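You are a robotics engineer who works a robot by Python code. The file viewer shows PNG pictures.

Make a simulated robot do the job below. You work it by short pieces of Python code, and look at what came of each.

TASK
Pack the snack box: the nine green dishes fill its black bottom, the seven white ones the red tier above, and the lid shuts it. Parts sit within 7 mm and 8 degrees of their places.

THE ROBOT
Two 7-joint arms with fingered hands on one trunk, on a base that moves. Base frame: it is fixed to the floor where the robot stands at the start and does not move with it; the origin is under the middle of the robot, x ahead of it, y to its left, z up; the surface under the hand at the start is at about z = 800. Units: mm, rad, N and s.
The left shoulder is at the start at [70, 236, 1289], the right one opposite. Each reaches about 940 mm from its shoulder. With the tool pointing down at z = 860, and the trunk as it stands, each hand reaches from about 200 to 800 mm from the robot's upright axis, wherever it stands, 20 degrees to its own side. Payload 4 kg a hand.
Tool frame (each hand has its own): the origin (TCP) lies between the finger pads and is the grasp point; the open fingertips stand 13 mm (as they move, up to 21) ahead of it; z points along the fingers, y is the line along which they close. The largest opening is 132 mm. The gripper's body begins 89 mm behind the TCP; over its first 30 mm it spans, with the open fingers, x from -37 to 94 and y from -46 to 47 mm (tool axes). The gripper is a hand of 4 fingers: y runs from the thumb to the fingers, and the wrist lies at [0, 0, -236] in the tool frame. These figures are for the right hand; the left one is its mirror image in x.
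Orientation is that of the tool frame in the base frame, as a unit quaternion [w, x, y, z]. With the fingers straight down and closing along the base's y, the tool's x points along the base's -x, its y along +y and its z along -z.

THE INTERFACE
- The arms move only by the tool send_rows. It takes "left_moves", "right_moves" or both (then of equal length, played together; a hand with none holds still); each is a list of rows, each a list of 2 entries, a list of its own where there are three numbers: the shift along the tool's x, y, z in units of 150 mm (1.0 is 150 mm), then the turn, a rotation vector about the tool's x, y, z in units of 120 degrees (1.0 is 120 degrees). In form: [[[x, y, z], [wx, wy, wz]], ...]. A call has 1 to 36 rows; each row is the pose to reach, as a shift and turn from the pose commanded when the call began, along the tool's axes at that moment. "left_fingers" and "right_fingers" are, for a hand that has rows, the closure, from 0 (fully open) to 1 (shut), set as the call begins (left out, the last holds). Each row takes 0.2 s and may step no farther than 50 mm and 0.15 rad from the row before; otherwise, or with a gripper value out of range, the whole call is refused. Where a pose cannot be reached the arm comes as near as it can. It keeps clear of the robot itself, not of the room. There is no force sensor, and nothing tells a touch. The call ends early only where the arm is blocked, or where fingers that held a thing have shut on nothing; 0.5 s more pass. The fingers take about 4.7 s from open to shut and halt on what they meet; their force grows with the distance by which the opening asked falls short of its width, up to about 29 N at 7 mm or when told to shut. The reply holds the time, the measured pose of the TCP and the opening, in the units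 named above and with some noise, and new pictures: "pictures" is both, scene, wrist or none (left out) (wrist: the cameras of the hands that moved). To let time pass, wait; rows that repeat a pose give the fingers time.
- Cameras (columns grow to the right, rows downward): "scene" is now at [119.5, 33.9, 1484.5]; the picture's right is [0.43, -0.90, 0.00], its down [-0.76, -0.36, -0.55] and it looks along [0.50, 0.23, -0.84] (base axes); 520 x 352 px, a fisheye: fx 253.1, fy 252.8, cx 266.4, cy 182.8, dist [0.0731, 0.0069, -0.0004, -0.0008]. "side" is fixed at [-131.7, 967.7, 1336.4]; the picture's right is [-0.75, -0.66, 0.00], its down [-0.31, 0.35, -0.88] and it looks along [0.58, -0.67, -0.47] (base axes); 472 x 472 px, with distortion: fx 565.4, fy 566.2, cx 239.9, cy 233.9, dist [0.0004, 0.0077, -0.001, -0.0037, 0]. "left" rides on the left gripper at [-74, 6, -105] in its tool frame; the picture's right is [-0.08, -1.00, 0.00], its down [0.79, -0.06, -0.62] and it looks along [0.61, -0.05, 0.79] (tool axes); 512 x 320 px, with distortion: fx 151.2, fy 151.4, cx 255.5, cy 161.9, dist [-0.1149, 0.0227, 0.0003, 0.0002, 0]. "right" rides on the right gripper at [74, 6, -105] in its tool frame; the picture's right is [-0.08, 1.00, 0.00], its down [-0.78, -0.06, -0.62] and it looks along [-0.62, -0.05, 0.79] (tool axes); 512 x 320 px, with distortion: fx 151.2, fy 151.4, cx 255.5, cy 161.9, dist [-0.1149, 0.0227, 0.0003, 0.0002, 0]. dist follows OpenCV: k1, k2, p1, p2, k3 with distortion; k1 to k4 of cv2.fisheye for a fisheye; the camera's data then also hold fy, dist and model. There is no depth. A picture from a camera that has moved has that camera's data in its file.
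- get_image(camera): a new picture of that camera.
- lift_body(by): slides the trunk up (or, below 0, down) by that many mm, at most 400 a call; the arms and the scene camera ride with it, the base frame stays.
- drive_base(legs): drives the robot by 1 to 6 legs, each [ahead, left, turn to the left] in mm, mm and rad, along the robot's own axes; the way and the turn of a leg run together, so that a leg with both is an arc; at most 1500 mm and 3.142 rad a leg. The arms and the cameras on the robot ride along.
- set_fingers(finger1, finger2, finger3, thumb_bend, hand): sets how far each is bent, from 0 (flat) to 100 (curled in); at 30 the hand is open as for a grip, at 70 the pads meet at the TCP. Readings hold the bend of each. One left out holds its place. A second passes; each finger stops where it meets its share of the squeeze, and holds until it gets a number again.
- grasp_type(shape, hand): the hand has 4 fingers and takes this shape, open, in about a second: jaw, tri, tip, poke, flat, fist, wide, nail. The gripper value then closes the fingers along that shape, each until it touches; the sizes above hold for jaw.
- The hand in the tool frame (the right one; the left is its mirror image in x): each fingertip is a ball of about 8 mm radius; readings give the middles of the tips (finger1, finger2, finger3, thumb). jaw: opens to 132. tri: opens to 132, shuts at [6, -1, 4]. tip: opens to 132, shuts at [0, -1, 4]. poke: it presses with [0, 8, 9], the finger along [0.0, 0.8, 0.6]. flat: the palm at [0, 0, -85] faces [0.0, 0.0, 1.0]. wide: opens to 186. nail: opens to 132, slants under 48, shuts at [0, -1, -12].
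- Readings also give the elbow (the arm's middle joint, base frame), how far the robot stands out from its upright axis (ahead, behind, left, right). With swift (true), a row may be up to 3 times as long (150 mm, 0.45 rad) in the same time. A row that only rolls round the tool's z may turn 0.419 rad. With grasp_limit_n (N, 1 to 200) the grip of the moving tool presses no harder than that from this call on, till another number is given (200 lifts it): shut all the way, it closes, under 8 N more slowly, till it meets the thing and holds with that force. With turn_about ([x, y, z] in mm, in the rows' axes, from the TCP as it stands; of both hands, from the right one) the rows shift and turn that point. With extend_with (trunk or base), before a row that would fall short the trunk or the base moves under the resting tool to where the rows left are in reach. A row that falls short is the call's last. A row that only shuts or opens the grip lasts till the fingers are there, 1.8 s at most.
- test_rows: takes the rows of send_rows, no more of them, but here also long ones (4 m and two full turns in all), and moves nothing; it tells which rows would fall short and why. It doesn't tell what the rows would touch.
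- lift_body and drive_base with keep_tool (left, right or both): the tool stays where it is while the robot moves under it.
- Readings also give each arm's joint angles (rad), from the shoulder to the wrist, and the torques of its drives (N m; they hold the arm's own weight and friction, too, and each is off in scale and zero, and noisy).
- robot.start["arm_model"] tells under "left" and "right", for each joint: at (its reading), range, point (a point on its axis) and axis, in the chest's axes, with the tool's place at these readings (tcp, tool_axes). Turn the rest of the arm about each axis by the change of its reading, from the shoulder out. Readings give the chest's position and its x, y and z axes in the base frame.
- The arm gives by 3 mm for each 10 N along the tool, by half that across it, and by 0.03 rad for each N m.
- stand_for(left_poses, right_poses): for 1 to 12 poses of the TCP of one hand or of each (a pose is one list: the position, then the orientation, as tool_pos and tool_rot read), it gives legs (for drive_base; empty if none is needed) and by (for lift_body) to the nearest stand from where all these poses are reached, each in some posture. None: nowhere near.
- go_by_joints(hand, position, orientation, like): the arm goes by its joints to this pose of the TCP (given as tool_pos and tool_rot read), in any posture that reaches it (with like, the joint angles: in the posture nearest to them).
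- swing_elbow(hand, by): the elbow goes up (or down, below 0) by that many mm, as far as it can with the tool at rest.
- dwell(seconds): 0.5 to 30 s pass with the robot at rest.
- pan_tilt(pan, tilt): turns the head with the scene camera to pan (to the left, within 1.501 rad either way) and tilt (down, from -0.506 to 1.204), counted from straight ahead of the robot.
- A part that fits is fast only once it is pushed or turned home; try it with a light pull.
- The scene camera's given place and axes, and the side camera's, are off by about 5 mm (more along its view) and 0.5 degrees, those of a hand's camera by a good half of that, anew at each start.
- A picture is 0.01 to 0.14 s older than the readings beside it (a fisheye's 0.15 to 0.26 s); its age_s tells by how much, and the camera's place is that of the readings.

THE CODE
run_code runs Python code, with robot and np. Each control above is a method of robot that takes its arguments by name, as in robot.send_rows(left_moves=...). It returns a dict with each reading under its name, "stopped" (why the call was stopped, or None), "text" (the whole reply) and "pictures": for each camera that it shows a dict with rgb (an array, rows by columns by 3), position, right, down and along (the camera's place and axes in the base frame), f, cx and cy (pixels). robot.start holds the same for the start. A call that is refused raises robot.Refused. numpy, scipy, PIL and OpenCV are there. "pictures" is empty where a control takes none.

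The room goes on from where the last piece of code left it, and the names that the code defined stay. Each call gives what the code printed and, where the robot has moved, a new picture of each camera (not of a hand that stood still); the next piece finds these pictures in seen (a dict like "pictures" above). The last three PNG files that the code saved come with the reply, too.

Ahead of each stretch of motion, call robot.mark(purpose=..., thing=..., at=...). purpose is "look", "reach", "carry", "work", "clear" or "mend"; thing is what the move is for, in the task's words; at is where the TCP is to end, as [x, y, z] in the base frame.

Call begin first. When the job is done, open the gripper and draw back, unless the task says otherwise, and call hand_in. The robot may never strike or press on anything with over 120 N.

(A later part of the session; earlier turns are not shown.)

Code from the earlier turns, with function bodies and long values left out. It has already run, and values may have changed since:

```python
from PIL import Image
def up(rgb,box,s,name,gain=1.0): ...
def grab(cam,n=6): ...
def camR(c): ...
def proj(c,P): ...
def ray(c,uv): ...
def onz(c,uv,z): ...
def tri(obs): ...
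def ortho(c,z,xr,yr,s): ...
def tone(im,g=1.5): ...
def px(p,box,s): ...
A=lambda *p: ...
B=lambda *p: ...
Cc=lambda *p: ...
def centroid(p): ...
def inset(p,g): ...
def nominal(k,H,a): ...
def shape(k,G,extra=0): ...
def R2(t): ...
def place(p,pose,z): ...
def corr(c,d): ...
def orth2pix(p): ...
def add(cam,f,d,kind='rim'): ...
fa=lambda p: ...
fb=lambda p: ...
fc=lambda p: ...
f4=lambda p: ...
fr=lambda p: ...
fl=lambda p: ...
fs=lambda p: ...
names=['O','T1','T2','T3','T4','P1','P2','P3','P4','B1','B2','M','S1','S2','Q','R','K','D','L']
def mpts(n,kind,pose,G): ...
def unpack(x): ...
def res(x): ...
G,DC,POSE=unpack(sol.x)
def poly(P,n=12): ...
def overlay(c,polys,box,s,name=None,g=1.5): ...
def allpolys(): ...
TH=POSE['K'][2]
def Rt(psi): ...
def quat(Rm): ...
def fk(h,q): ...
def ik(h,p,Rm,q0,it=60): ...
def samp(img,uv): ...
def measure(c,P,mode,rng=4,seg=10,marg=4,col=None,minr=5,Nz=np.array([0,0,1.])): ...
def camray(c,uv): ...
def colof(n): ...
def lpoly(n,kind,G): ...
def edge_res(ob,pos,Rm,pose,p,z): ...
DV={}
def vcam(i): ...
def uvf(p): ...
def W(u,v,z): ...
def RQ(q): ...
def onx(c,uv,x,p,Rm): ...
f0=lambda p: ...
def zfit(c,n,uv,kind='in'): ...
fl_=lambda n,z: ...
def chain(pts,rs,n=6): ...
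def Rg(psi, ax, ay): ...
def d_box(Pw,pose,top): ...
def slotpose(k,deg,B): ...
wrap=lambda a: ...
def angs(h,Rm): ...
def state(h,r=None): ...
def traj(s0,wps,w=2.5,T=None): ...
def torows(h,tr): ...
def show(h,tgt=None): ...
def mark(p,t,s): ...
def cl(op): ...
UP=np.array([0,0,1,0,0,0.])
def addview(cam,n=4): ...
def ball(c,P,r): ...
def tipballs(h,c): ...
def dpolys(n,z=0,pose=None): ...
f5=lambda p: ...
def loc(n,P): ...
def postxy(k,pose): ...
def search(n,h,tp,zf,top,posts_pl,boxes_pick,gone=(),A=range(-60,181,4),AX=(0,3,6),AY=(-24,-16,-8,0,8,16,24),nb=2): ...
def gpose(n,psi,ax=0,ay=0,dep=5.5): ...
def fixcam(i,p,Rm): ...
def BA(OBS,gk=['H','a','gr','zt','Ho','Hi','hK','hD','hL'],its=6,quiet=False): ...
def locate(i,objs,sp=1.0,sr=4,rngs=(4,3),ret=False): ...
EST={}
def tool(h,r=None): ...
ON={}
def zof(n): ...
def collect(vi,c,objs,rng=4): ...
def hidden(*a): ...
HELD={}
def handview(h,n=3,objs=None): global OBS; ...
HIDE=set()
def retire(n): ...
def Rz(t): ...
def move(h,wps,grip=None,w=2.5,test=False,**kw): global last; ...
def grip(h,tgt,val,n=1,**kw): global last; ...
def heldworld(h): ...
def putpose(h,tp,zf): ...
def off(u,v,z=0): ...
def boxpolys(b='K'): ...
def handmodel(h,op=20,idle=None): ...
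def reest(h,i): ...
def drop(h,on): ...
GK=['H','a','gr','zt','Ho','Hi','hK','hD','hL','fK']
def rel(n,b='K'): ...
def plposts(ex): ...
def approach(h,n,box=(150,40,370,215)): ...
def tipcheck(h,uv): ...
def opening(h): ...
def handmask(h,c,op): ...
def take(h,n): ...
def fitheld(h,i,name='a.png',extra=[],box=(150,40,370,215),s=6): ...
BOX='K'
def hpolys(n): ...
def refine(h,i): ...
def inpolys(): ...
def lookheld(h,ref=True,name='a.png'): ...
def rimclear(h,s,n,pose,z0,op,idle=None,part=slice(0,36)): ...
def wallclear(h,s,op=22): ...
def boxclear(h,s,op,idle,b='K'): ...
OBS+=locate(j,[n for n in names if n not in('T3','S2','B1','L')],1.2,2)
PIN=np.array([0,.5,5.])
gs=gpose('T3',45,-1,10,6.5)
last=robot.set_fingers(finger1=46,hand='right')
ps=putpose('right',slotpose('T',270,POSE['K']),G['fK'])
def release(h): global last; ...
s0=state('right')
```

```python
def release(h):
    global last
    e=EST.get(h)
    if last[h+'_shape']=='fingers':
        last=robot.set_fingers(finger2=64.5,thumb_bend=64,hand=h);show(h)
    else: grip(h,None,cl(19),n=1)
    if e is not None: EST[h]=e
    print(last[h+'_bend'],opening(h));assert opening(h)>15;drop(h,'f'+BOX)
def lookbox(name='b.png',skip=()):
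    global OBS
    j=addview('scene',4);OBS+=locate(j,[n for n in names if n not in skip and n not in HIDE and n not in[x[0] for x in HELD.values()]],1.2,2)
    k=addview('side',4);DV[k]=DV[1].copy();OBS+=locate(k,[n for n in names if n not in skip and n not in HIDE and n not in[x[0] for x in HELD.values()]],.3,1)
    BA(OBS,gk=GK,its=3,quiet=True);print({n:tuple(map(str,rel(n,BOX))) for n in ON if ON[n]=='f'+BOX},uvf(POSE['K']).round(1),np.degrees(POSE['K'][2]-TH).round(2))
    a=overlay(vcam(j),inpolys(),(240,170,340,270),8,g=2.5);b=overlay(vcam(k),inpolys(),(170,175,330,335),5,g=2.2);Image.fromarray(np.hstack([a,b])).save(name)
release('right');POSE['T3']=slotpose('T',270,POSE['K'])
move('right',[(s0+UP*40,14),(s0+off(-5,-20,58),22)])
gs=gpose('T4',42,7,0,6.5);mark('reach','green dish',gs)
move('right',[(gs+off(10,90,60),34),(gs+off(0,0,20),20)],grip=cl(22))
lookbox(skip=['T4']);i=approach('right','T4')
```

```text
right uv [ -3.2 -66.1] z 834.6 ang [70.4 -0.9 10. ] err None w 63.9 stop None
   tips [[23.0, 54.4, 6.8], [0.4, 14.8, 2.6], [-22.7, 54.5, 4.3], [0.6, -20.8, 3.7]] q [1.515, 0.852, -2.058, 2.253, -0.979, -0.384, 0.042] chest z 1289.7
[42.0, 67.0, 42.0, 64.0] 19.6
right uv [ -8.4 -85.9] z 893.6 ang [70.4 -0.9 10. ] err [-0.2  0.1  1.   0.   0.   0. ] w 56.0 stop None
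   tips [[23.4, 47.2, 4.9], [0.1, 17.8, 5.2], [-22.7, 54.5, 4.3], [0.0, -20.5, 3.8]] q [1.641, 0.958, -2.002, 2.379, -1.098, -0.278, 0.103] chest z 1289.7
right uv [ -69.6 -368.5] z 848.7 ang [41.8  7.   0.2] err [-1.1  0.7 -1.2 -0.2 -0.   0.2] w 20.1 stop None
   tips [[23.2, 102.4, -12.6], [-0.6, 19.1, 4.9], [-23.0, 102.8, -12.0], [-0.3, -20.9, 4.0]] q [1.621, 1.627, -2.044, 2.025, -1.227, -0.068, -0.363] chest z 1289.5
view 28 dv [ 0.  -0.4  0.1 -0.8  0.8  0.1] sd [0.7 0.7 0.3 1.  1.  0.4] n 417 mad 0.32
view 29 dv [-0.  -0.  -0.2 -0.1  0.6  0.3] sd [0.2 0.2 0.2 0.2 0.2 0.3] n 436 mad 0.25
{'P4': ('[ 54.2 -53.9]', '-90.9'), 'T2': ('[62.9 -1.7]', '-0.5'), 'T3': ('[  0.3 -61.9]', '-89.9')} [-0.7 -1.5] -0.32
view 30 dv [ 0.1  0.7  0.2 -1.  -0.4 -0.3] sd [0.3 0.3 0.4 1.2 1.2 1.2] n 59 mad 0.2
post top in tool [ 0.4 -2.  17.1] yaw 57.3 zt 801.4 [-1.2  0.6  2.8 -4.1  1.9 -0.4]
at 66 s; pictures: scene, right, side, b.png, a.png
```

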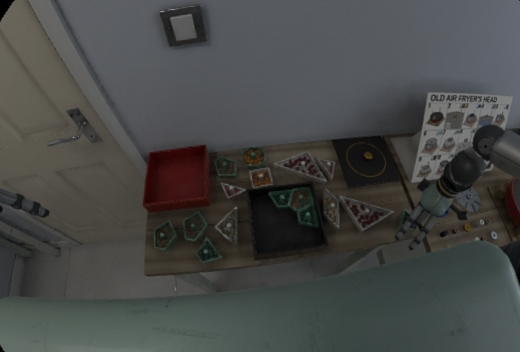

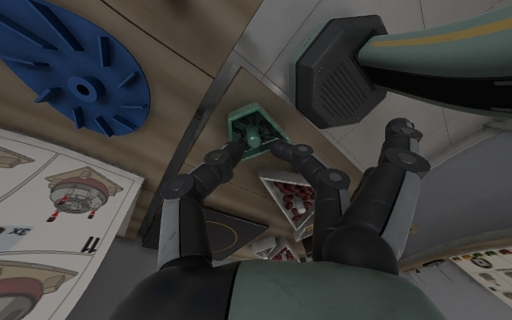

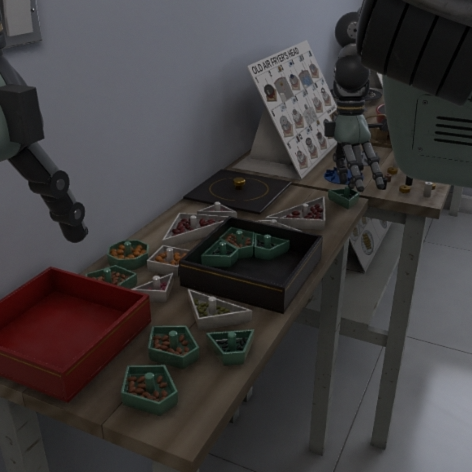

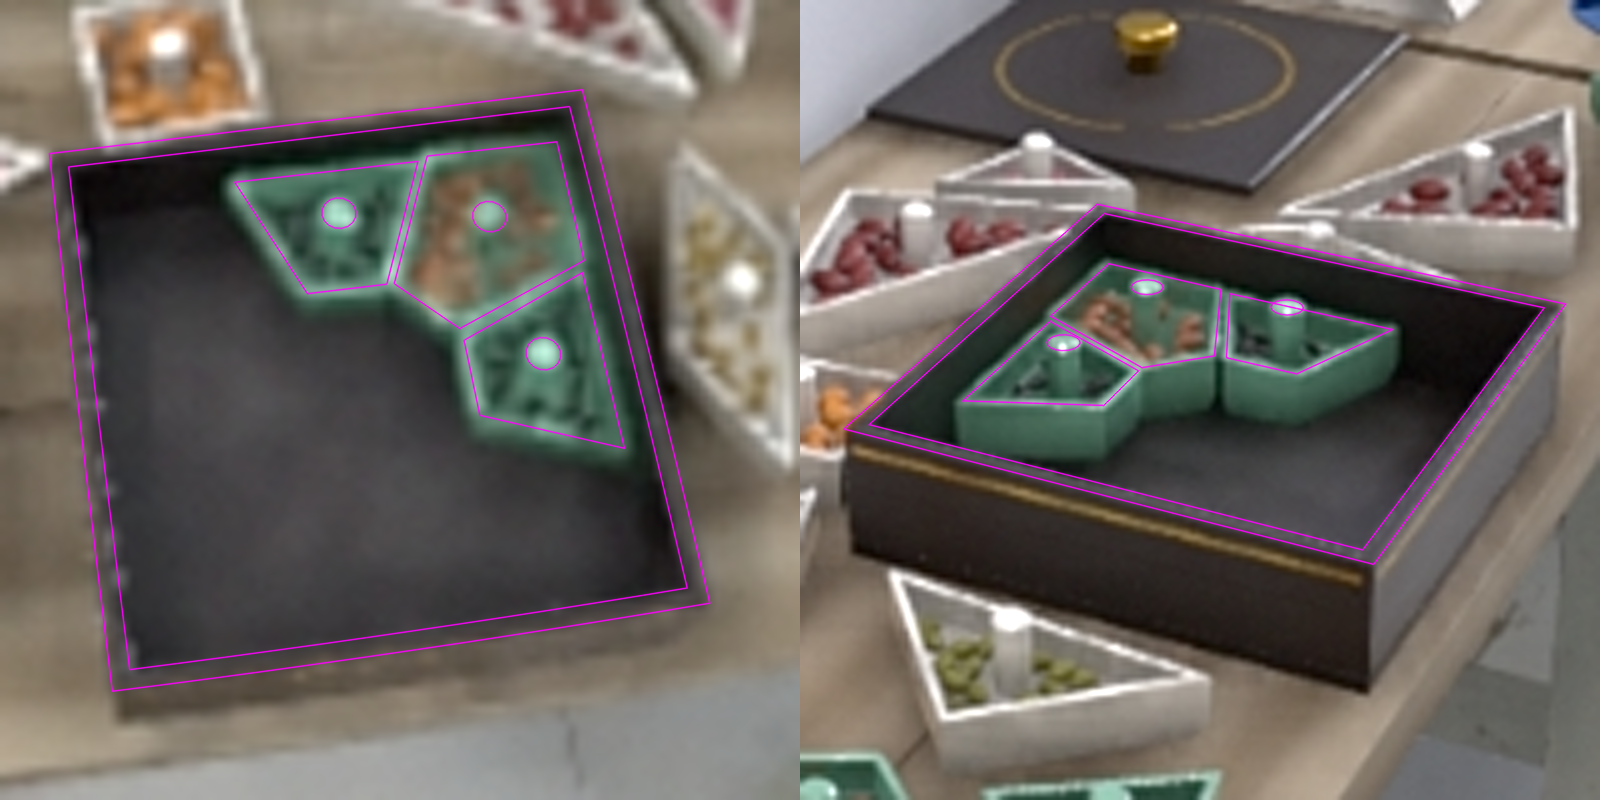

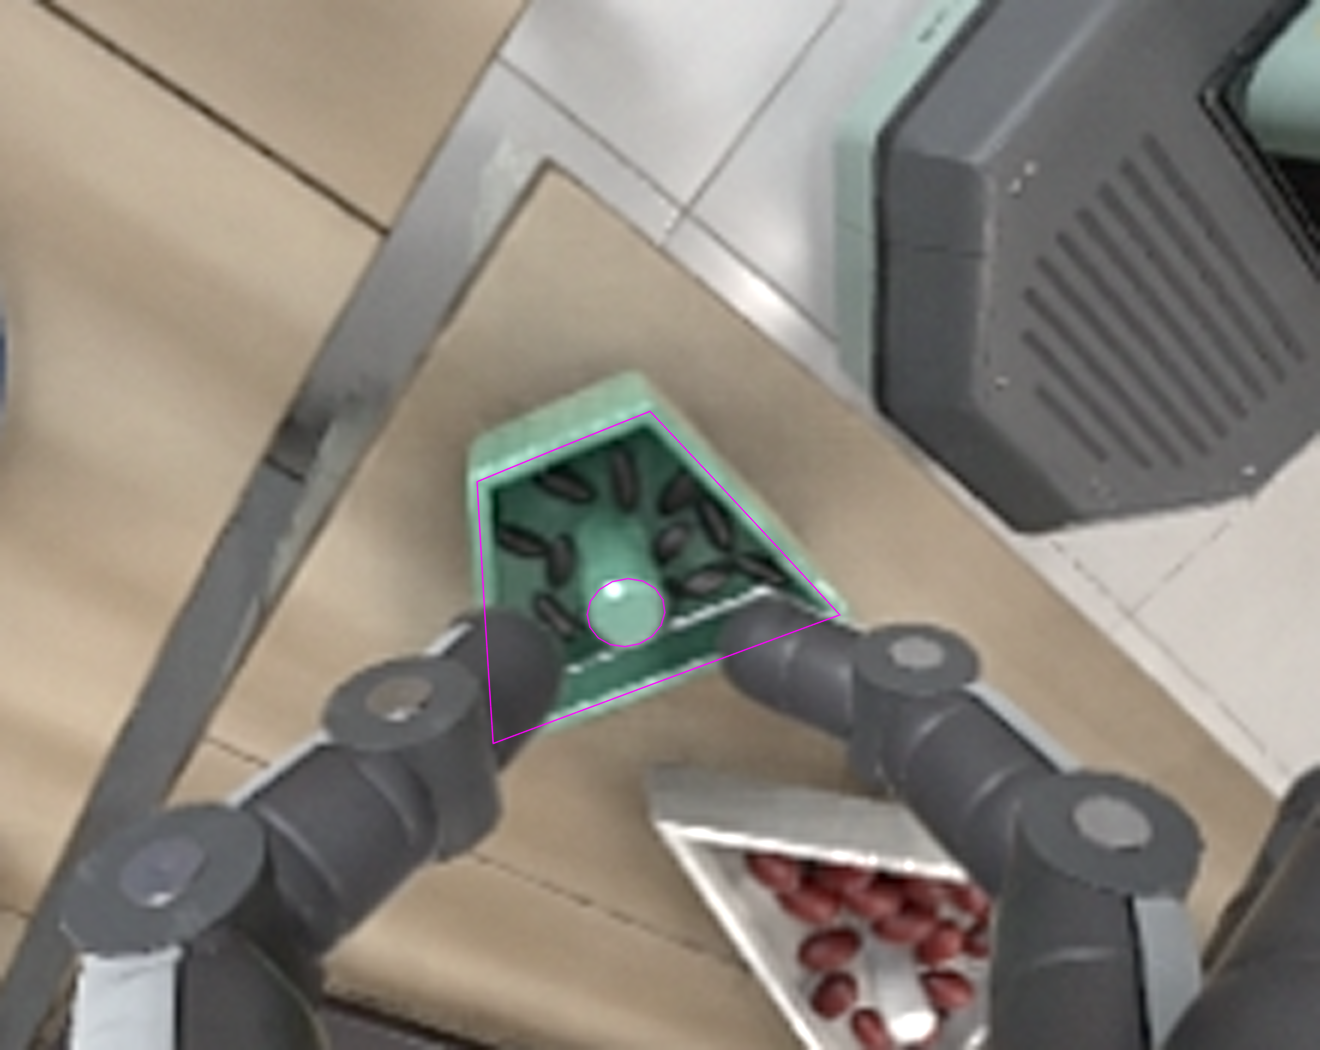

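```python
def pick(h,n,psi,ax,ay,dep=6.5,flat=True,F=12,tol=1.3):
    global last
    gs=gpose(n,psi,ax,ay,dep);move(h,[(gs,7)],w=2)
    i=handview(h);d=(state(h)-gs)[:3]@Rg(*gs[3:]);print('off in tool',d.round(1));overlay(vcam(i),dpolys(n),(180,70,340,200),5,'c.png',2.2)
    if abs(d[0])>tol or abs(d[1])>2.5 or abs(d[2])>1.8: raise RuntimeError('not centred')
    shut(h,n,flat,F)
def shut(h,n,flat=True,F=12):
    global last
    e=EST[h];take(h,n);grip(h,None,1,n=1,grasp_limit_n=F)
    if flat: last=robot.set_fingers(finger1=0,finger3=0,hand=h)
    EST[h]=e;assert 5<opening(h)<12
def carry(h,ps,o,zc,v=28,thing='green dish',via=[]):
    s0=state(h);mark('carry',thing,ps);hi=ps[2]+zc;d=(ps+o-s0);L_=np.linalg.norm(d[:2])
    w1=s0+d*min(.25,35/L_);w1[2]=hi;w2=ps+o;w2[2]=hi
    move(h,[(s0+UP*max(38,hi-s0[2]-28),13),(w1,22)]+via+[(w2,v),(ps+o,12)])
pick('right','T4',42,7,0)
ps=putpose('right',slotpose('T',90,POSE['K']),G['fK']);print(ps,boxclear('right',ps,20,0))
carry('right',ps,off(0,-8,26),58)
i=lookheld('right')
```

```text
right uv [ -67.2 -369.9] z 834.5 ang [42.   6.4 -0.2] err [ 1.6  0.2  4.6  0.  -0.6 -0.2] w 22.2 stop None
   tips [[23.2, 102.4, -12.6], [-0.6, 19.1, 4.9], [-23.0, 102.8, -12.0], [0.1, -18.9, 2.4]] q [1.588, 1.602, -2.065, 1.997, -1.175, -0.087, -0.375] chest z 1288.0
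view 31 dv [ 0.1  0.5 -0.1 -0.6 -0.7  0.1] sd [0.3 0.3 0.4 1.2 1.3 1.2] n 52 mad 0.15
off in tool [-0.4 -1.3 -4.7]
Traceback (most recent call last):
  File "code49", line 17, in <module>
    pick('right','T4',42,7,0)
    ~~~~^^^^^^^^^^^^^^^^^^^^^
  File "code49", line 6, in pick
    if abs(d[0])>tol or abs(d[1])>2.5 or abs(d[2])>1.8: raise RuntimeError('not centred')
                                                        ^^^^^^^^^^^^^^^^^^^^^^^^^^^^^^^^^
RuntimeError: not centred
at 67 s; pictures: scene, right, side, c.png
```

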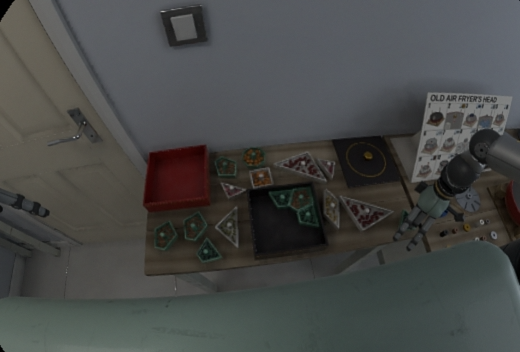

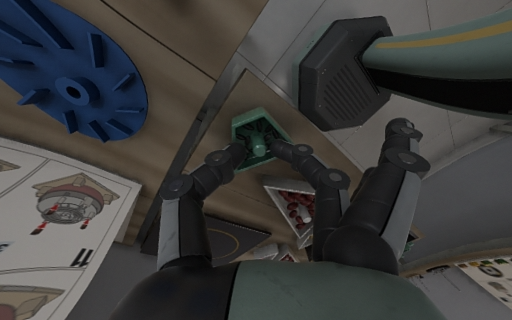

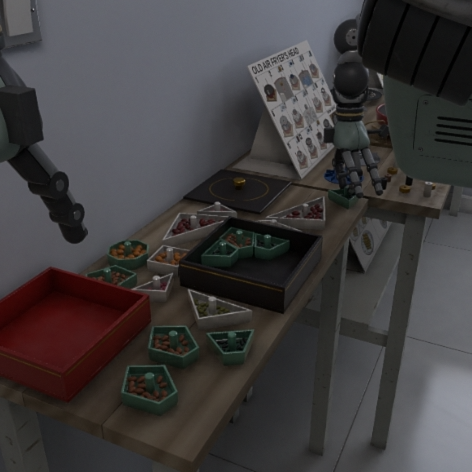

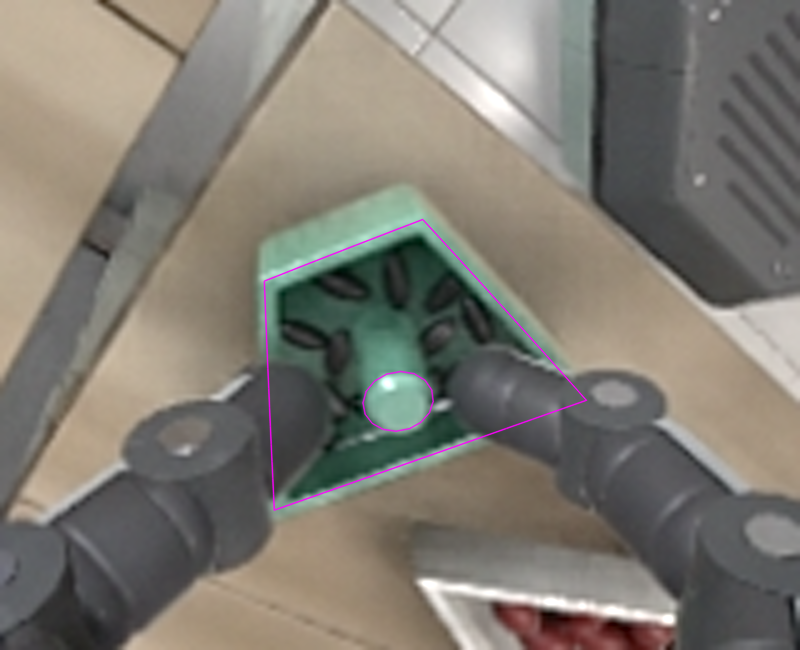

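```python
for a,ax,ay in[(42,7,0),(82,7,12),(87,7,12)]:
    s=gpose('T4',a,ax,ay,6.5);print([round(rimclear('right',s,'T4',POSE['T4'],G['zt'],op),1) for op in(9,18,22)],boxclear('right',np.r_[postxy('T',slotpose('T',90,POSE['K'])),s[2]+7,a+32.4,ax,ay],20,0))
s_c=gpose('T4',42,7,0,6.5);EST['right']=(s_c[:3]-Rg(*s_c[3:])@PIN,Rg(*s_c[3:]))
gs=gpose('T4',82,7,12,6.5);mark('mend','green dish',gs)
move('right',[(s_c+UP*13,8),(gs+UP*14,10)],w=2,grip=cl(19))
i=approach('right','T4')
```

```text
[np.float64(-0.6), np.float64(-3.3), np.float64(-3.7)] [ 8.8 22.   5.9]
[np.float64(2.8), np.float64(-0.0), np.float64(-1.2)] [25.1  5.8  6.2]
[np.float64(3.6), np.float64(1.0), np.float64(-0.1)] [26.4  3.2  9.7]
right uv [ -69.3 -368.4] z 845.7 ang [82.   7.  12.2] err [-0.8  1.1  1.8 -0.   0.   0.2] w 18.7 stop None
   tips [[23.2, 102.7, -11.6], [-0.1, 18.0, 5.0], [-23.3, 102.9, -13.7], [0.1, -18.5, 4.4]] q [1.545, 1.635, -1.993, 1.92, -1.175, 0.096, -1.164] chest z 1288.5
view 32 dv [-0.3  1.3  1.4 -0.8 -0.1  0.9] sd [0.3 0.3 0.3 1.1 1.1 0.8] n 71 mad 0.27
post top in tool [ 3.1 -0.3 13.4] yaw 57.7 zt 801.0 [-1.5  0.4  3.1 -4.2  1.8 -0.1]
at 70 s; pictures: scene, right, side, a.png
```

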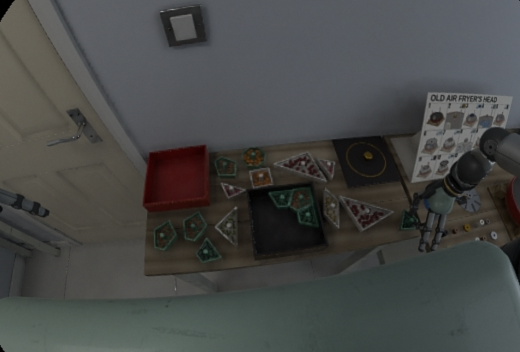

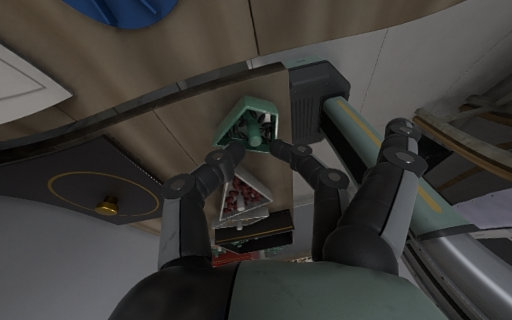

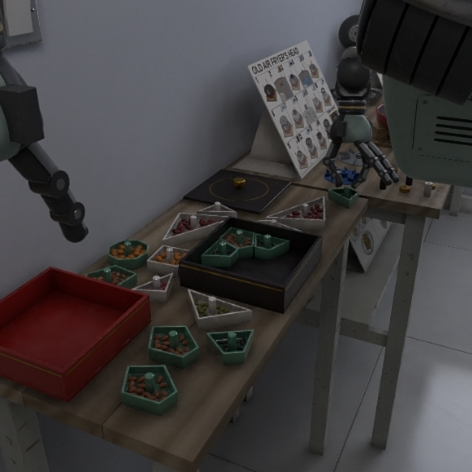

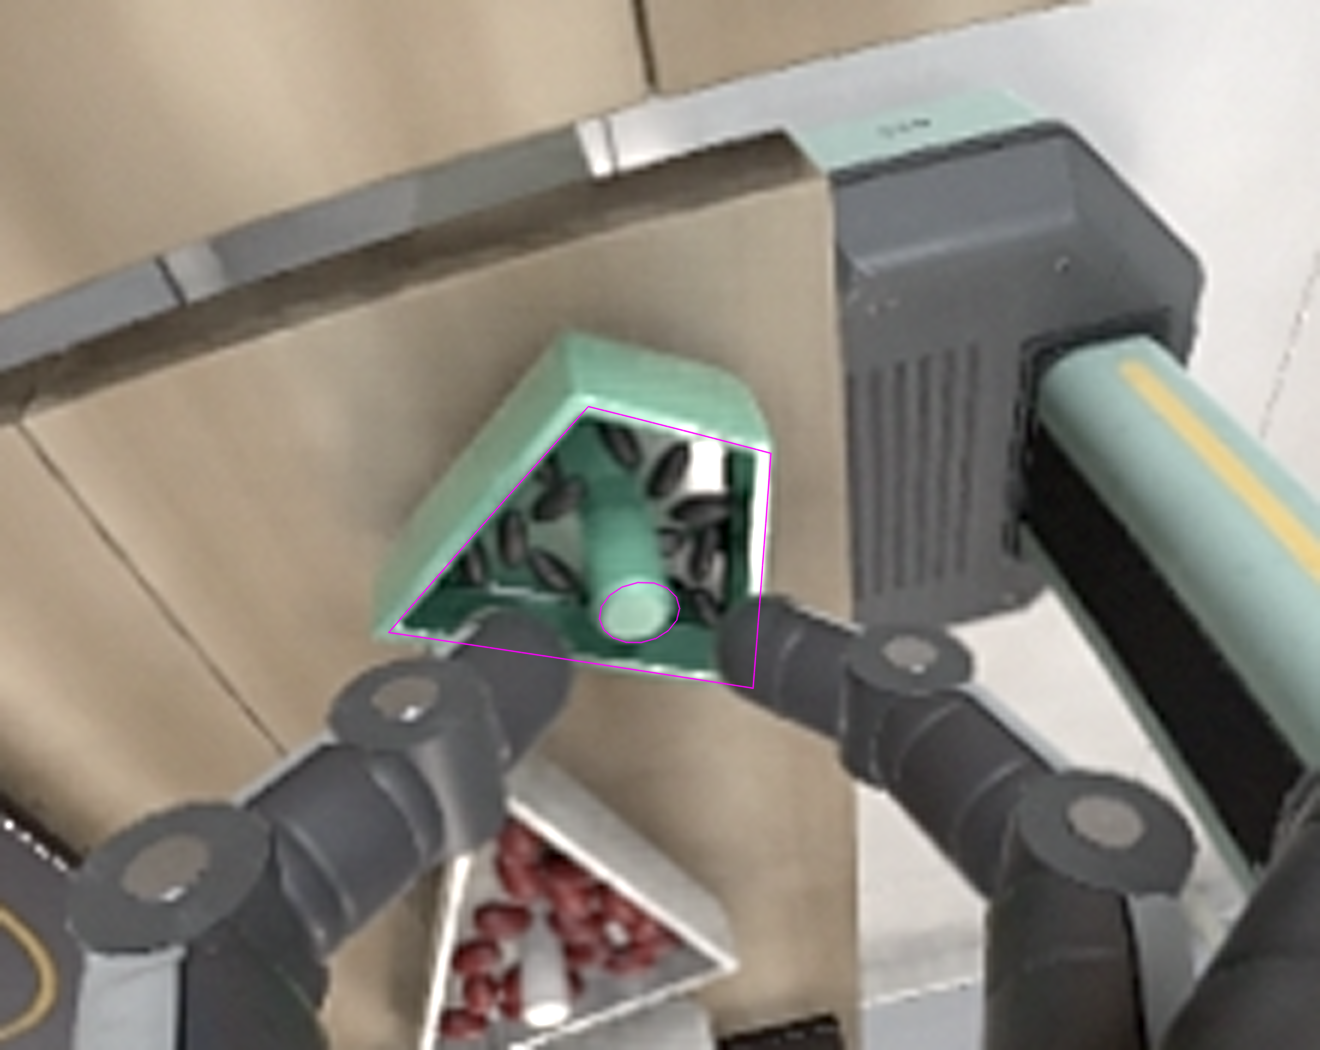

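```python
mark('reach','green dish',gs)
pick('right','T4',85,6.5,13,dep=6)
ps=putpose('right',slotpose('T',90,POSE['K']),G['fK']);print(ps,boxclear('right',ps,18,0))
carry('right',ps,off(0,-8,26),58)
i=lookheld('right')
```

```text
right uv [ -69.3 -370.9] z 831.0 ang [84.8  6.4 12.7] err [-0.4 -0.7  1.  -0.2 -0.1 -0.3] w 18.9 stop None
   tips [[23.2, 102.7, -11.6], [0.2, 16.6, 5.5], [-23.3, 102.9, -13.7], [0.1, -18.5, 4.4]] q [1.513, 1.616, -2.014, 1.892, -1.122, 0.094, -1.229] chest z 1288.5
view 33 dv [-0.1 -0.   1.2  1.2  0.1  0.3] sd [0.3 0.2 0.3 1.1 1.1 0.8] n 68 mad 0.21
off in tool [ 0.1 -0.3  0.1]
pinch point in tool [-0.1  0.8  4.9]
right uv [ -69.2 -371.8] z 828.4 ang [84.8  6.4 12.7] err None w 8.1 stop None
   tips [[23.4, 91.0, -2.7], [-0.5, 11.1, 3.9], [-22.9, 90.7, -3.4], [0.6, -13.2, 2.9]] q [1.513, 1.616, -2.016, 1.892, -1.121, 0.093, -1.229] chest z 1288.5
[402.39855471 353.39987807 836.66960292 116.80222562   6.36730952
  12.67306576] [25.2  5.3  8.1]
right uv [-2.9 54.1] z 862.1 ang [117.3   6.4  12.7] err [-2.8 -1.1 -0.6  0.5  0.  -0. ] w 99.0 stop None
   tips [[22.6, 97.5, -7.3], [-0.5, 11.1, 3.9], [-22.5, 100.7, -11.2], [0.6, -13.2, 2.9]] q [1.485, 0.459, -1.854, 1.981, -1.173, 0.01, -0.538] chest z 1289.3
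view 34 dv [-0.6 -0.6 -0.7 -1.4  0.3  0.6] sd [0.2 0.2 0.1 0.9 0.8 0.7] n 108 mad 0.33
zt 801.1 floor 6.9 {'P4': ('[ 54.3 -54. ]', '-90.9'), 'T2': ('[62.8 -1.6]', '-0.2'), 'T3': ('[  0.1 -62.2]', '-89.3')}
held T4 dx [ 0.1 -1.1 -0.3 -1.   0.4 -2.8 -0. ] sd [0.3 0.3 0.6 1.7 0.8 1.4 0.2] n 26 mad 0.32 | in box [-2.  55.2] bottom 33.1 yaw 93.5 tilt [0.3 0.2]
at 80 s; pictures: scene, right, side, c.png, a.png
```

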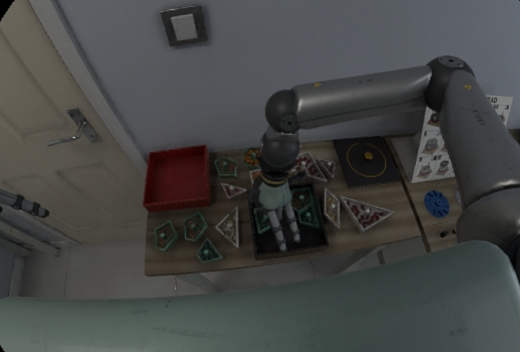

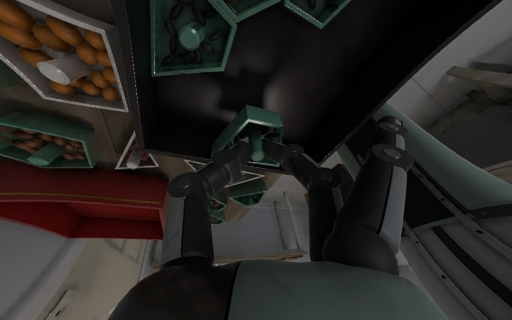

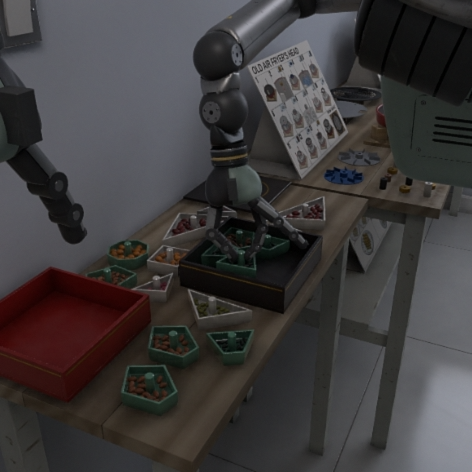

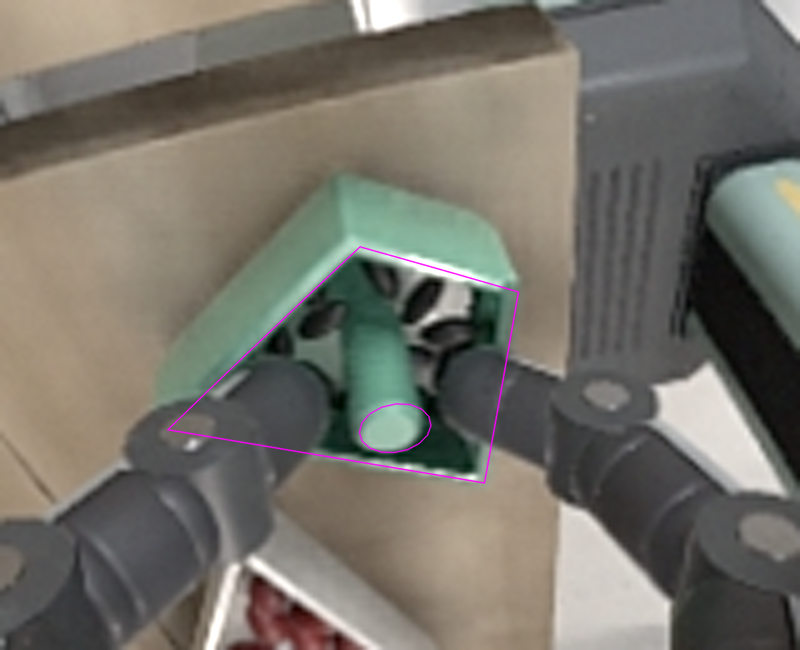

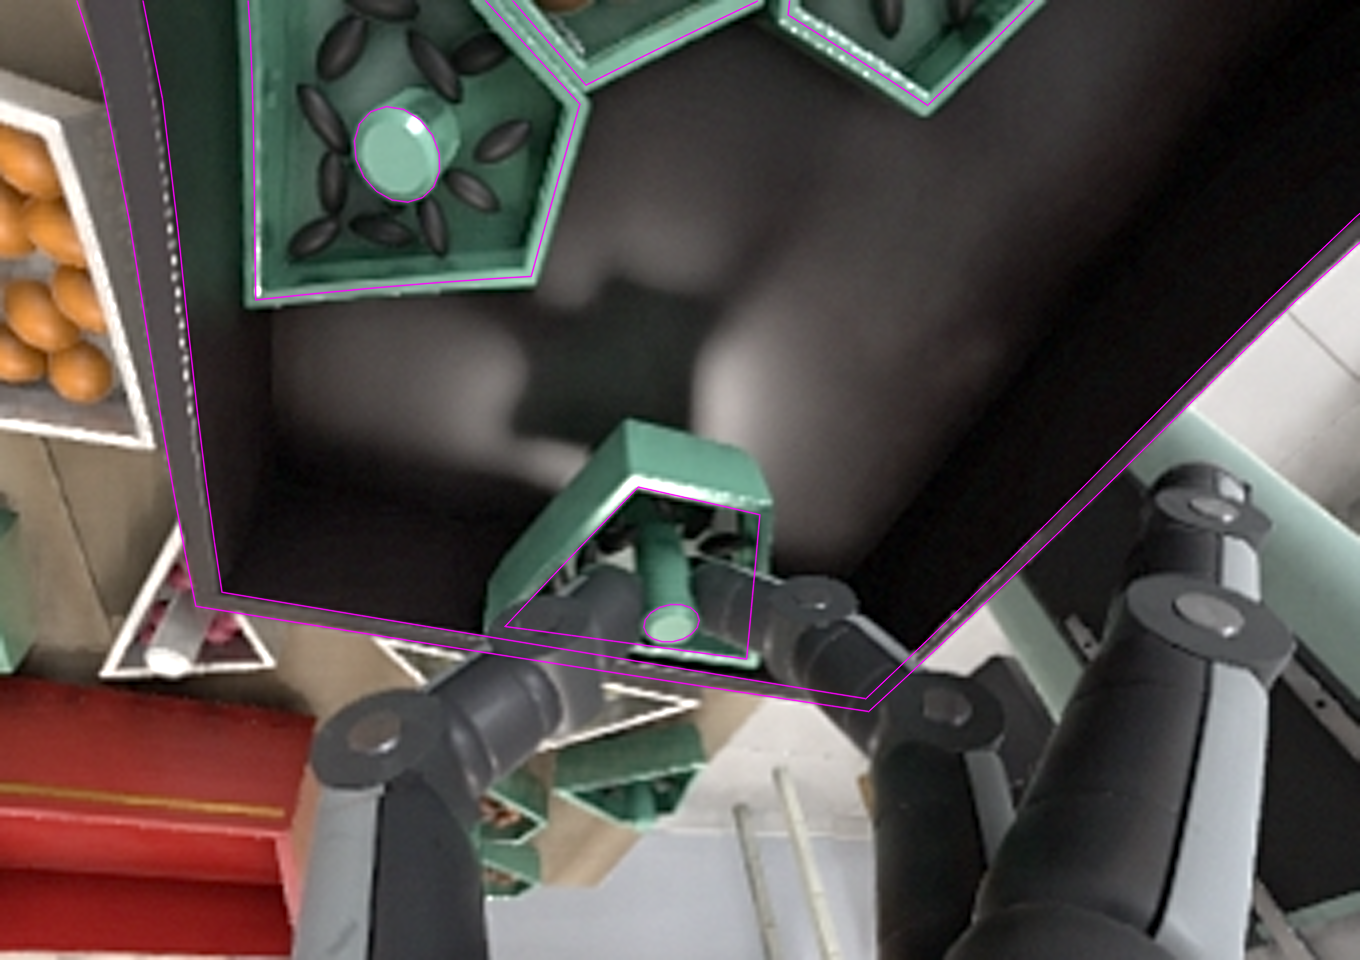

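```python
ps=putpose('right',slotpose('T',90,POSE['K']),G['fK']);bc=boxclear('right',ps,18,last['right_bend'][0]);print(last['right_bend'],bc)
if bc[2]<3:
    e=EST['right'];last=robot.set_fingers(finger1=0,finger3=0,hand='right');EST['right']=e;bc=boxclear('right',ps,18,last['right_bend'][0]);print(last['right_bend'],bc)
assert bc.min()>2
move('right',[(ps+off(0,-3,8),8),(ps+off(0,.2,2),4),(ps+off(0,.7,-.5),2.5)],w=2)
i=lookheld('right',False);print(last['right_joint torques'])
```

```text
[6.0, 69.0, 2.0, 67.0] [24.7  7.   5.9]
right uv [-1.7 63.8] z 835.6 ang [113.6   6.4  12.9] err [-0.7  0.8 -0.6 -0.2 -0.   0.2] w 98.9 stop None
   tips [[22.6, 97.5, -7.3], [-0.5, 11.1, 3.9], [-22.5, 100.7, -11.2], [0.6, -13.2, 2.9]] q [1.426, 0.436, -1.869, 1.925, -1.133, -0.038, -0.52] chest z 1289.4
view 35 dv [ 0.2 -0.4 -0.4 -0.3  1.5  0.3] sd [0.2 0.1 0.1 0.8 0.7 0.6] n 89 mad 0.34
held T4 dx [ 0.1 -0.4 -0.4 -1.   1.4 -3.1  0.1] sd [0.3 0.2 0.6 1.5 0.9 1.4 0.2] n 25 mad 0.31 | in box [-0.3 63.8] bottom 5.9 yaw 90.1 tilt [-0.1  0.8]
[17.74, -0.12, 8.17, 1.98, 0.36, 0.19, 0.12]
at 82 s; pictures: scene, right, side, a.png
```

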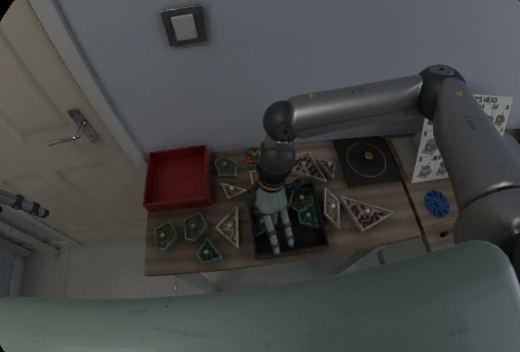

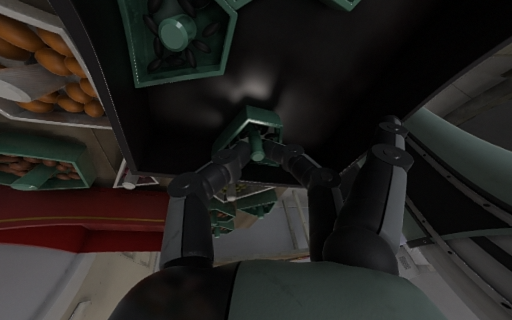

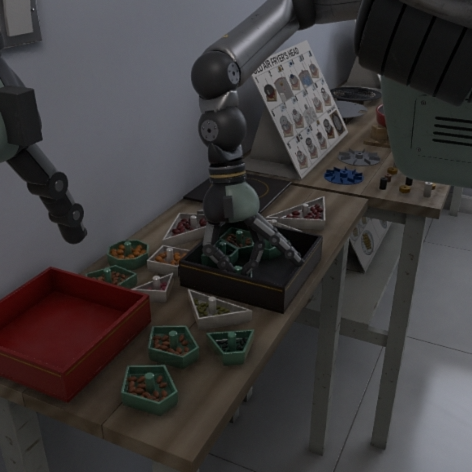

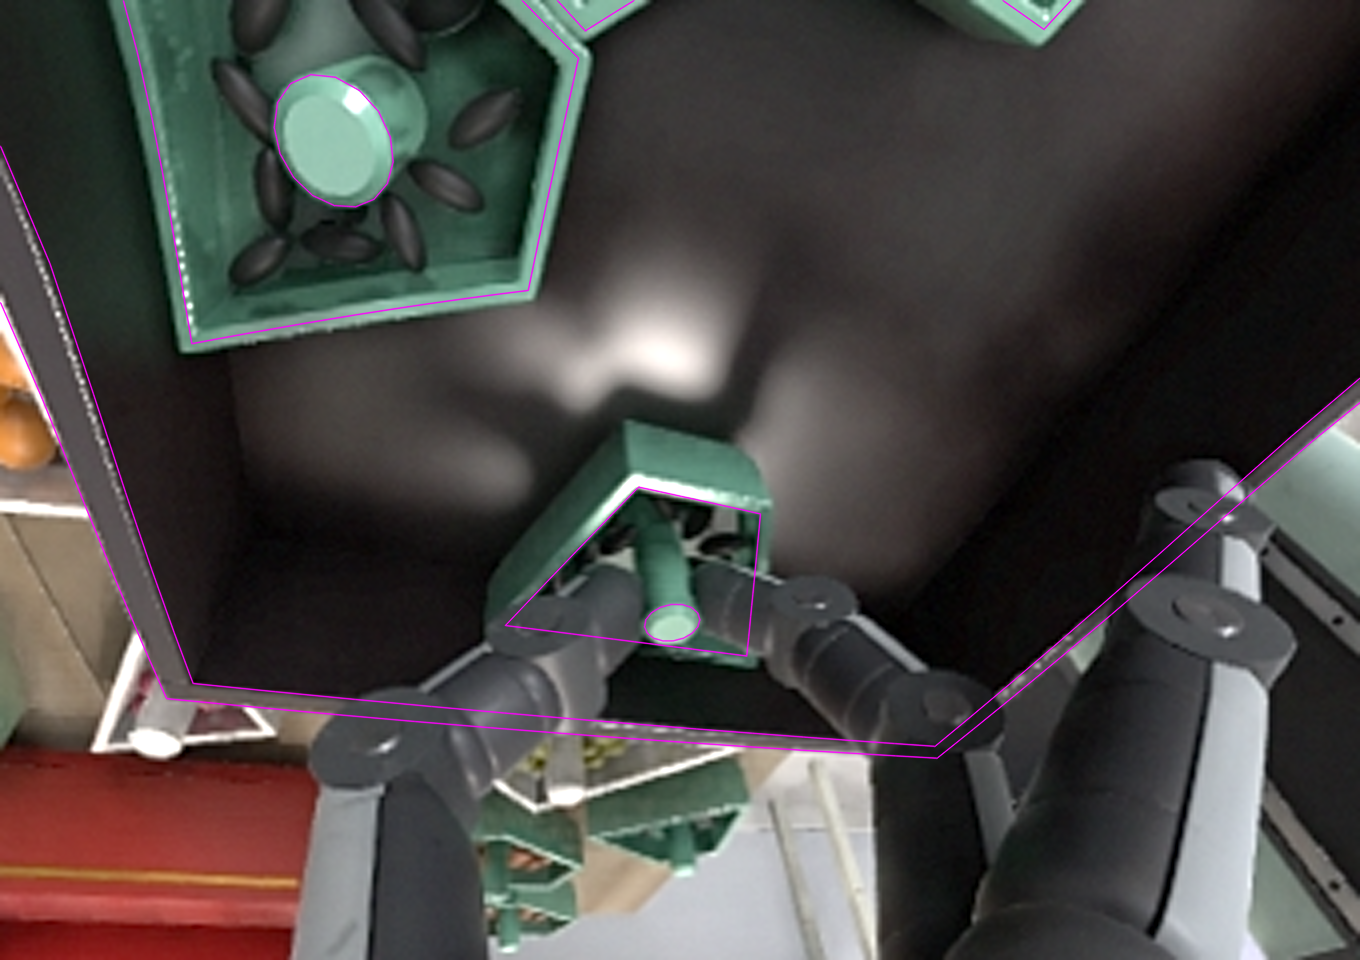

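```python
def release(h):
    global last
    e=EST.get(h)
    if last[h+'_shape']=='fingers':
        last=robot.set_fingers(finger2=65.5,thumb_bend=65.5,hand=h);show(h)
    else: grip(h,None,cl(17.5),n=1)
    if e is not None: EST[h]=e
    print(last[h+'_bend'],opening(h));assert opening(h)>15;drop(h,'f'+BOX)
s0=state('right');park=np.r_[W(40,-270,920),30,0,0];mark('clear','green dish',park)
release('right')
move('right',[(s0+UP*38,13),(s0+off(0,-40,62),22),(park,36)])
lookbox()
gs=gpose('P1',71.4,0,0,6);mark('reach','green dish',gs)
last=robot.grasp_type(shape='tip',hand='left')
move('left',[(gs+off(0,20,90),36),(gs+off(0,0,22),20)],test=True)
```

```text
right uv [-1.  62.3] z 835.6 ang [113.6   6.4  12.9] err None w 109.0 stop None
   tips [[23.7, 102.2, -11.6], [-0.8, 16.5, 4.6], [-23.4, 102.9, -12.7], [-0.5, -18.1, 2.7]] q [1.426, 0.436, -1.869, 1.925, -1.133, -0.038, -0.52] chest z 1289.4
[1.0, 66.0, 0.0, 64.0] 18.6
right uv [  39.6 -267.9] z 920.2 ang [29.9  0.  -0. ] err [-1.   2.   0.2 -0.1  0.  -0. ] w 110.3 stop None
   tips [[22.6, 103.4, -13.3], [-0.8, 16.5, 4.6], [-23.4, 102.9, -12.7], [-0.5, -18.1, 2.7]] q [1.712, 1.257, -1.908, 2.103, -1.374, -0.066, 0.309] chest z 1289.7
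view 36 dv [ 0.  -0.3  0.2 -0.5  0.4  0. ] sd [0.7 0.7 0.3 1.  1.  0.4] n 424 mad 0.35
view 37 dv [ 0.1  0.  -0.  -0.1  0.2  0.1] sd [0.2 0.2 0.2 0.2 0.2 0.3] n 464 mad 0.24
{'P4': ('[ 54.3 -53.9]', '-90.9'), 'T2': ('[62.8 -1.5]', '-0.0'), 'T3': ('[  0.2 -61.8]', '-89.4'), 'T4': ('[ 0.3 64.1]', '90.7')} [-0.9 -1.7] -0.33
17 every row is in reach
left fingertips at the last pose, as now bent (base frame): [[220.0, 648.0, 869.0], [246.0, 623.0, 853.0], [218.0, 602.0, 869.0], [396.0, 616.0, 855.0]]
at 89 s; pictures: scene, right, side, b.png
```

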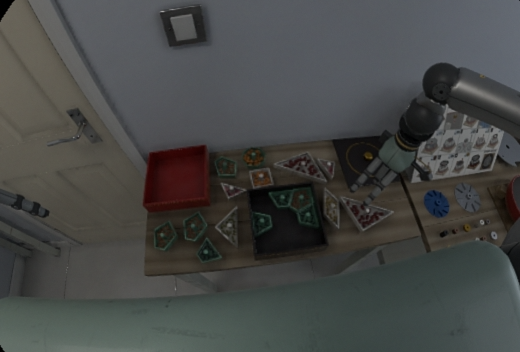

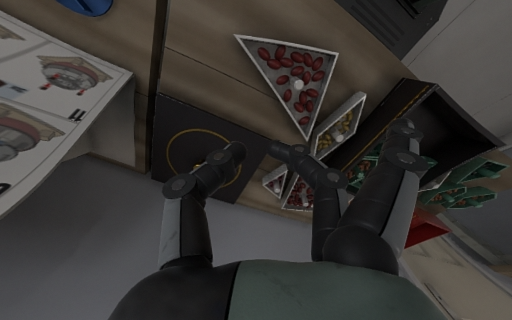

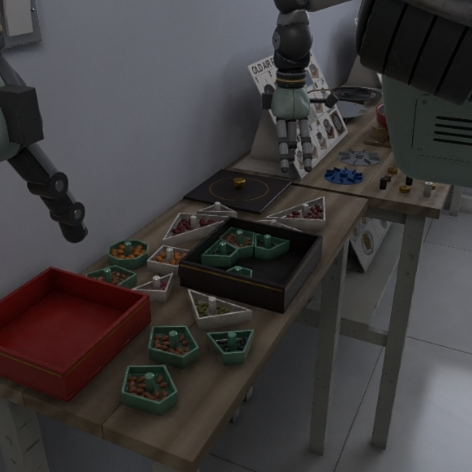

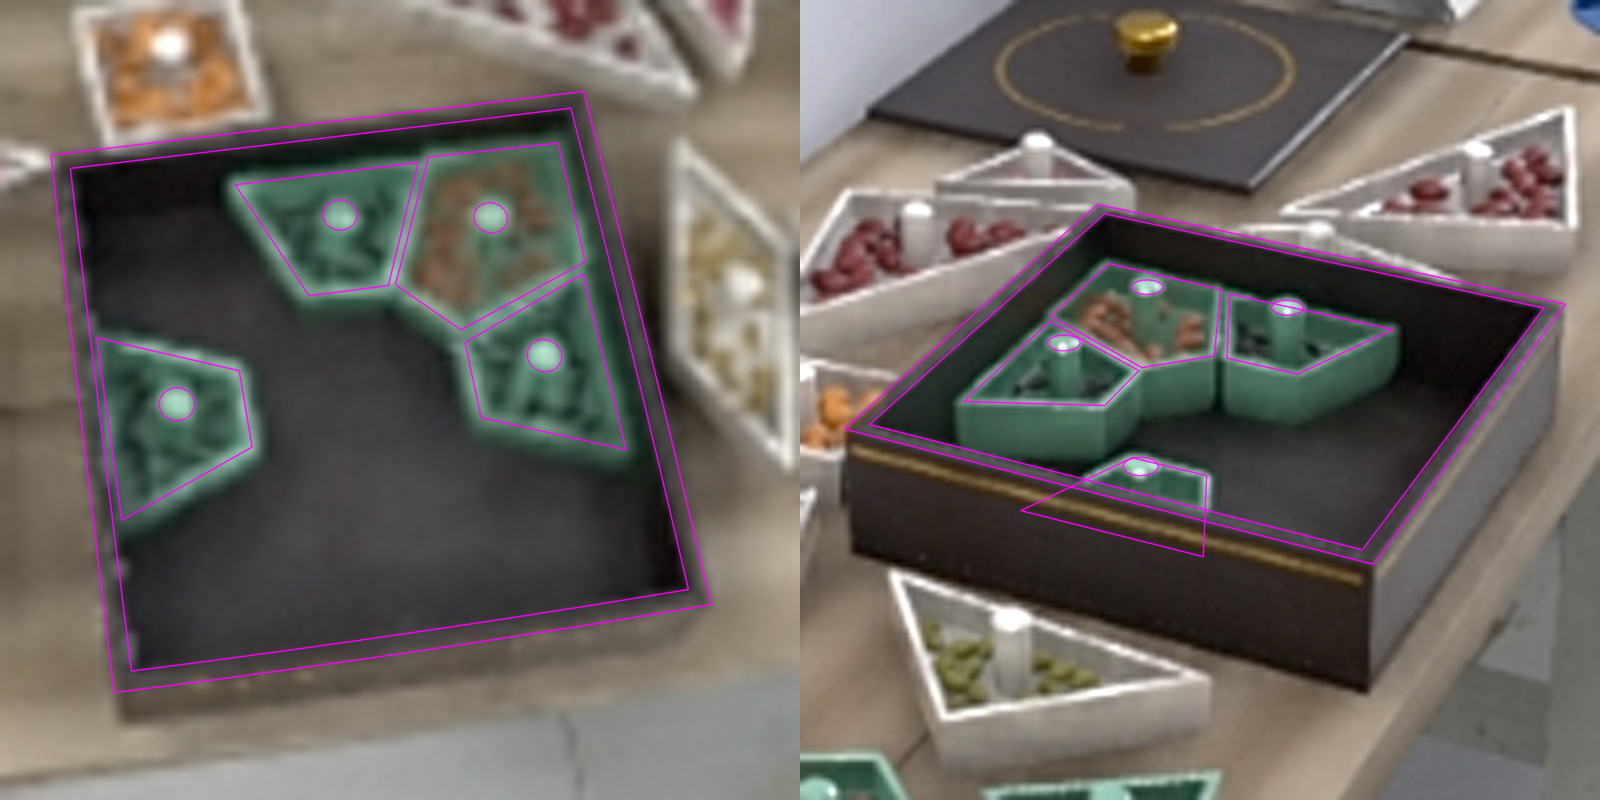

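```python
def testpath(h,ss): print(robot.test_rows(**{h+'_moves':torows(h,ss)})['text'])
K=POSE['K']
pp=lambda k,d,psi,ax=0,ay=0:np.r_[postxy(k,slotpose(k,d,K)),G['zt']+36,psi,ax,ay]
testpath('left',[gs+off(0,20,90),gs,gs+UP*60,pp('P',0,135)+UP*58,pp('P',0,135)])
testpath('left',[gs+off(0,20,90),gs,gs+UP*60,pp('P',0,135)+UP*58,pp('P',0,135),pp('P',0,135)+UP*58,gpose('P3',128,7,-8),pp('P',180,137,7,-8)+UP*58,pp('P',180,137,7,-8)])
```

```text
left hand would fall short: row 2, 4, 5 (row 2: joint 1, 2 at its end (1 is at the shoulder); short by 8.0 mm and 0.0 rad; another posture of the arm reaches the last pose; with extend_with the robot looks for a place from which the rows are in reach)
left fingertips at the last pose, as now bent (base frame): [[386.0, 282.0, 854.0], [419.0, 294.0, 838.0], [426.0, 259.0, 854.0], [493.0, 425.0, 840.0]]
left hand would fall short: row 2, 4, 5, 6, 7, 8, 9 (row 2: joint 1, 2 at its end (1 is at the shoulder); short by 8.0 mm and 0.0 rad; another posture of the arm reaches the last pose; with extend_with the robot looks for a place from which the rows are in reach)
left fingertips at the last pose, as now bent (base frame): [[312.0, 149.0, 863.0], [346.0, 160.0, 847.0], [353.0, 129.0, 869.0], [414.0, 292.0, 830.0]]
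at 89 s; pictures: scene, side
```

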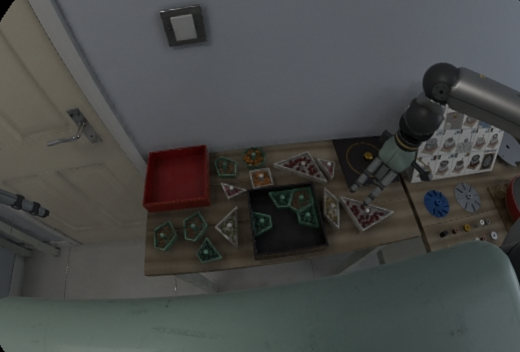

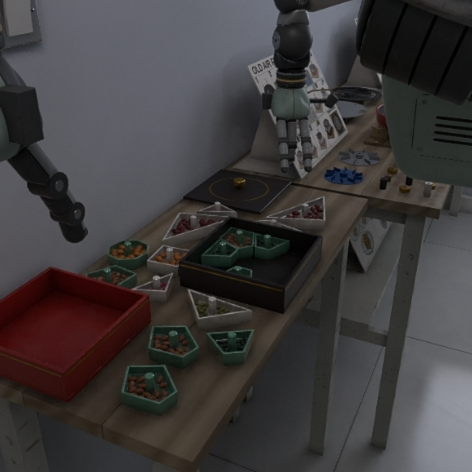

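```python
s1=gs+off(-10,30,130);Rm=Rg(*s1[3:]);p=s1[:3]-Rm@PIN;ch=np.array(last['chest position'])
q,e,pts=ik('left',Rz(-TH)@(p-ch),Rz(-TH)@Rm,[1.7,.9,-2.0,2.2,-1.2,-.1,-.7]);print(q.round(2),e)
q0=np.array(last['left_joint angles']);ok=True
for t in np.linspace(0,1,9):
    tc,Rr_,pts,_=fk('left',q0+(q-q0)*t);o=np.r_[uvf(ch),ch[2]];print((tc+o).round(),(pts[3]+o).round(),Rr_[:,2].round(2));ok&=(tc+o)[0]<130 and (tc+o)[2]>930
if ok:
    last=robot.go_by_joints(hand='left',position=[float(v) for v in p],orientation=[float(v) for v in quat(Rm)],like=[float(v) for v in q]);show('left',s1)
```

```text
[ 2.01  1.06 -2.15  2.42 -1.29  0.   -0.6 ] 4.726639052687953e-13
[ -52.  555. 1129.] [-337.  599. 1512.] [ 0.01  0.   -1.  ]
[ -62.  548. 1089.] [-361.  634. 1455.] [ 0.05 -0.13 -0.99]
[ -60.  518. 1048.] [-362.  659. 1395.] [ 0.07 -0.25 -0.97]
[ -52.  472. 1014.] [-341.  674. 1342.] [ 0.06 -0.34 -0.94]
[-42. 421. 991.] [-302.  680. 1304.] [ 0.03 -0.39 -0.92]
[-35. 377. 977.] [-252.  677. 1285.] [-0.02 -0.38 -0.92]
[-32. 350. 967.] [-199.  665. 1289.] [-0.05 -0.31 -0.95]
[-27. 347. 962.] [-152.  646. 1315.] [-0.05 -0.18 -0.98]
[-15. 371. 965.] [-119.  621. 1358.] [ 0.  0. -1.]
left uv [-15.9 370.5] z 960.4 ang [71.3  0.2 -0.2] err [-0.  -0.4  0.3 -0.1  0.2 -0.2] w 132.0 stop None
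   tips [[-23.5, 100.0, -9.8], [-0.3, 73.5, 5.6], [23.4, 99.9, -9.6], [-0.3, -76.0, 4.3]] q [1.965, 1.068, -2.082, 2.433, -1.321, 0.002, -0.579] chest z 1289.3
at 93 s; pictures: scene, left, side
```

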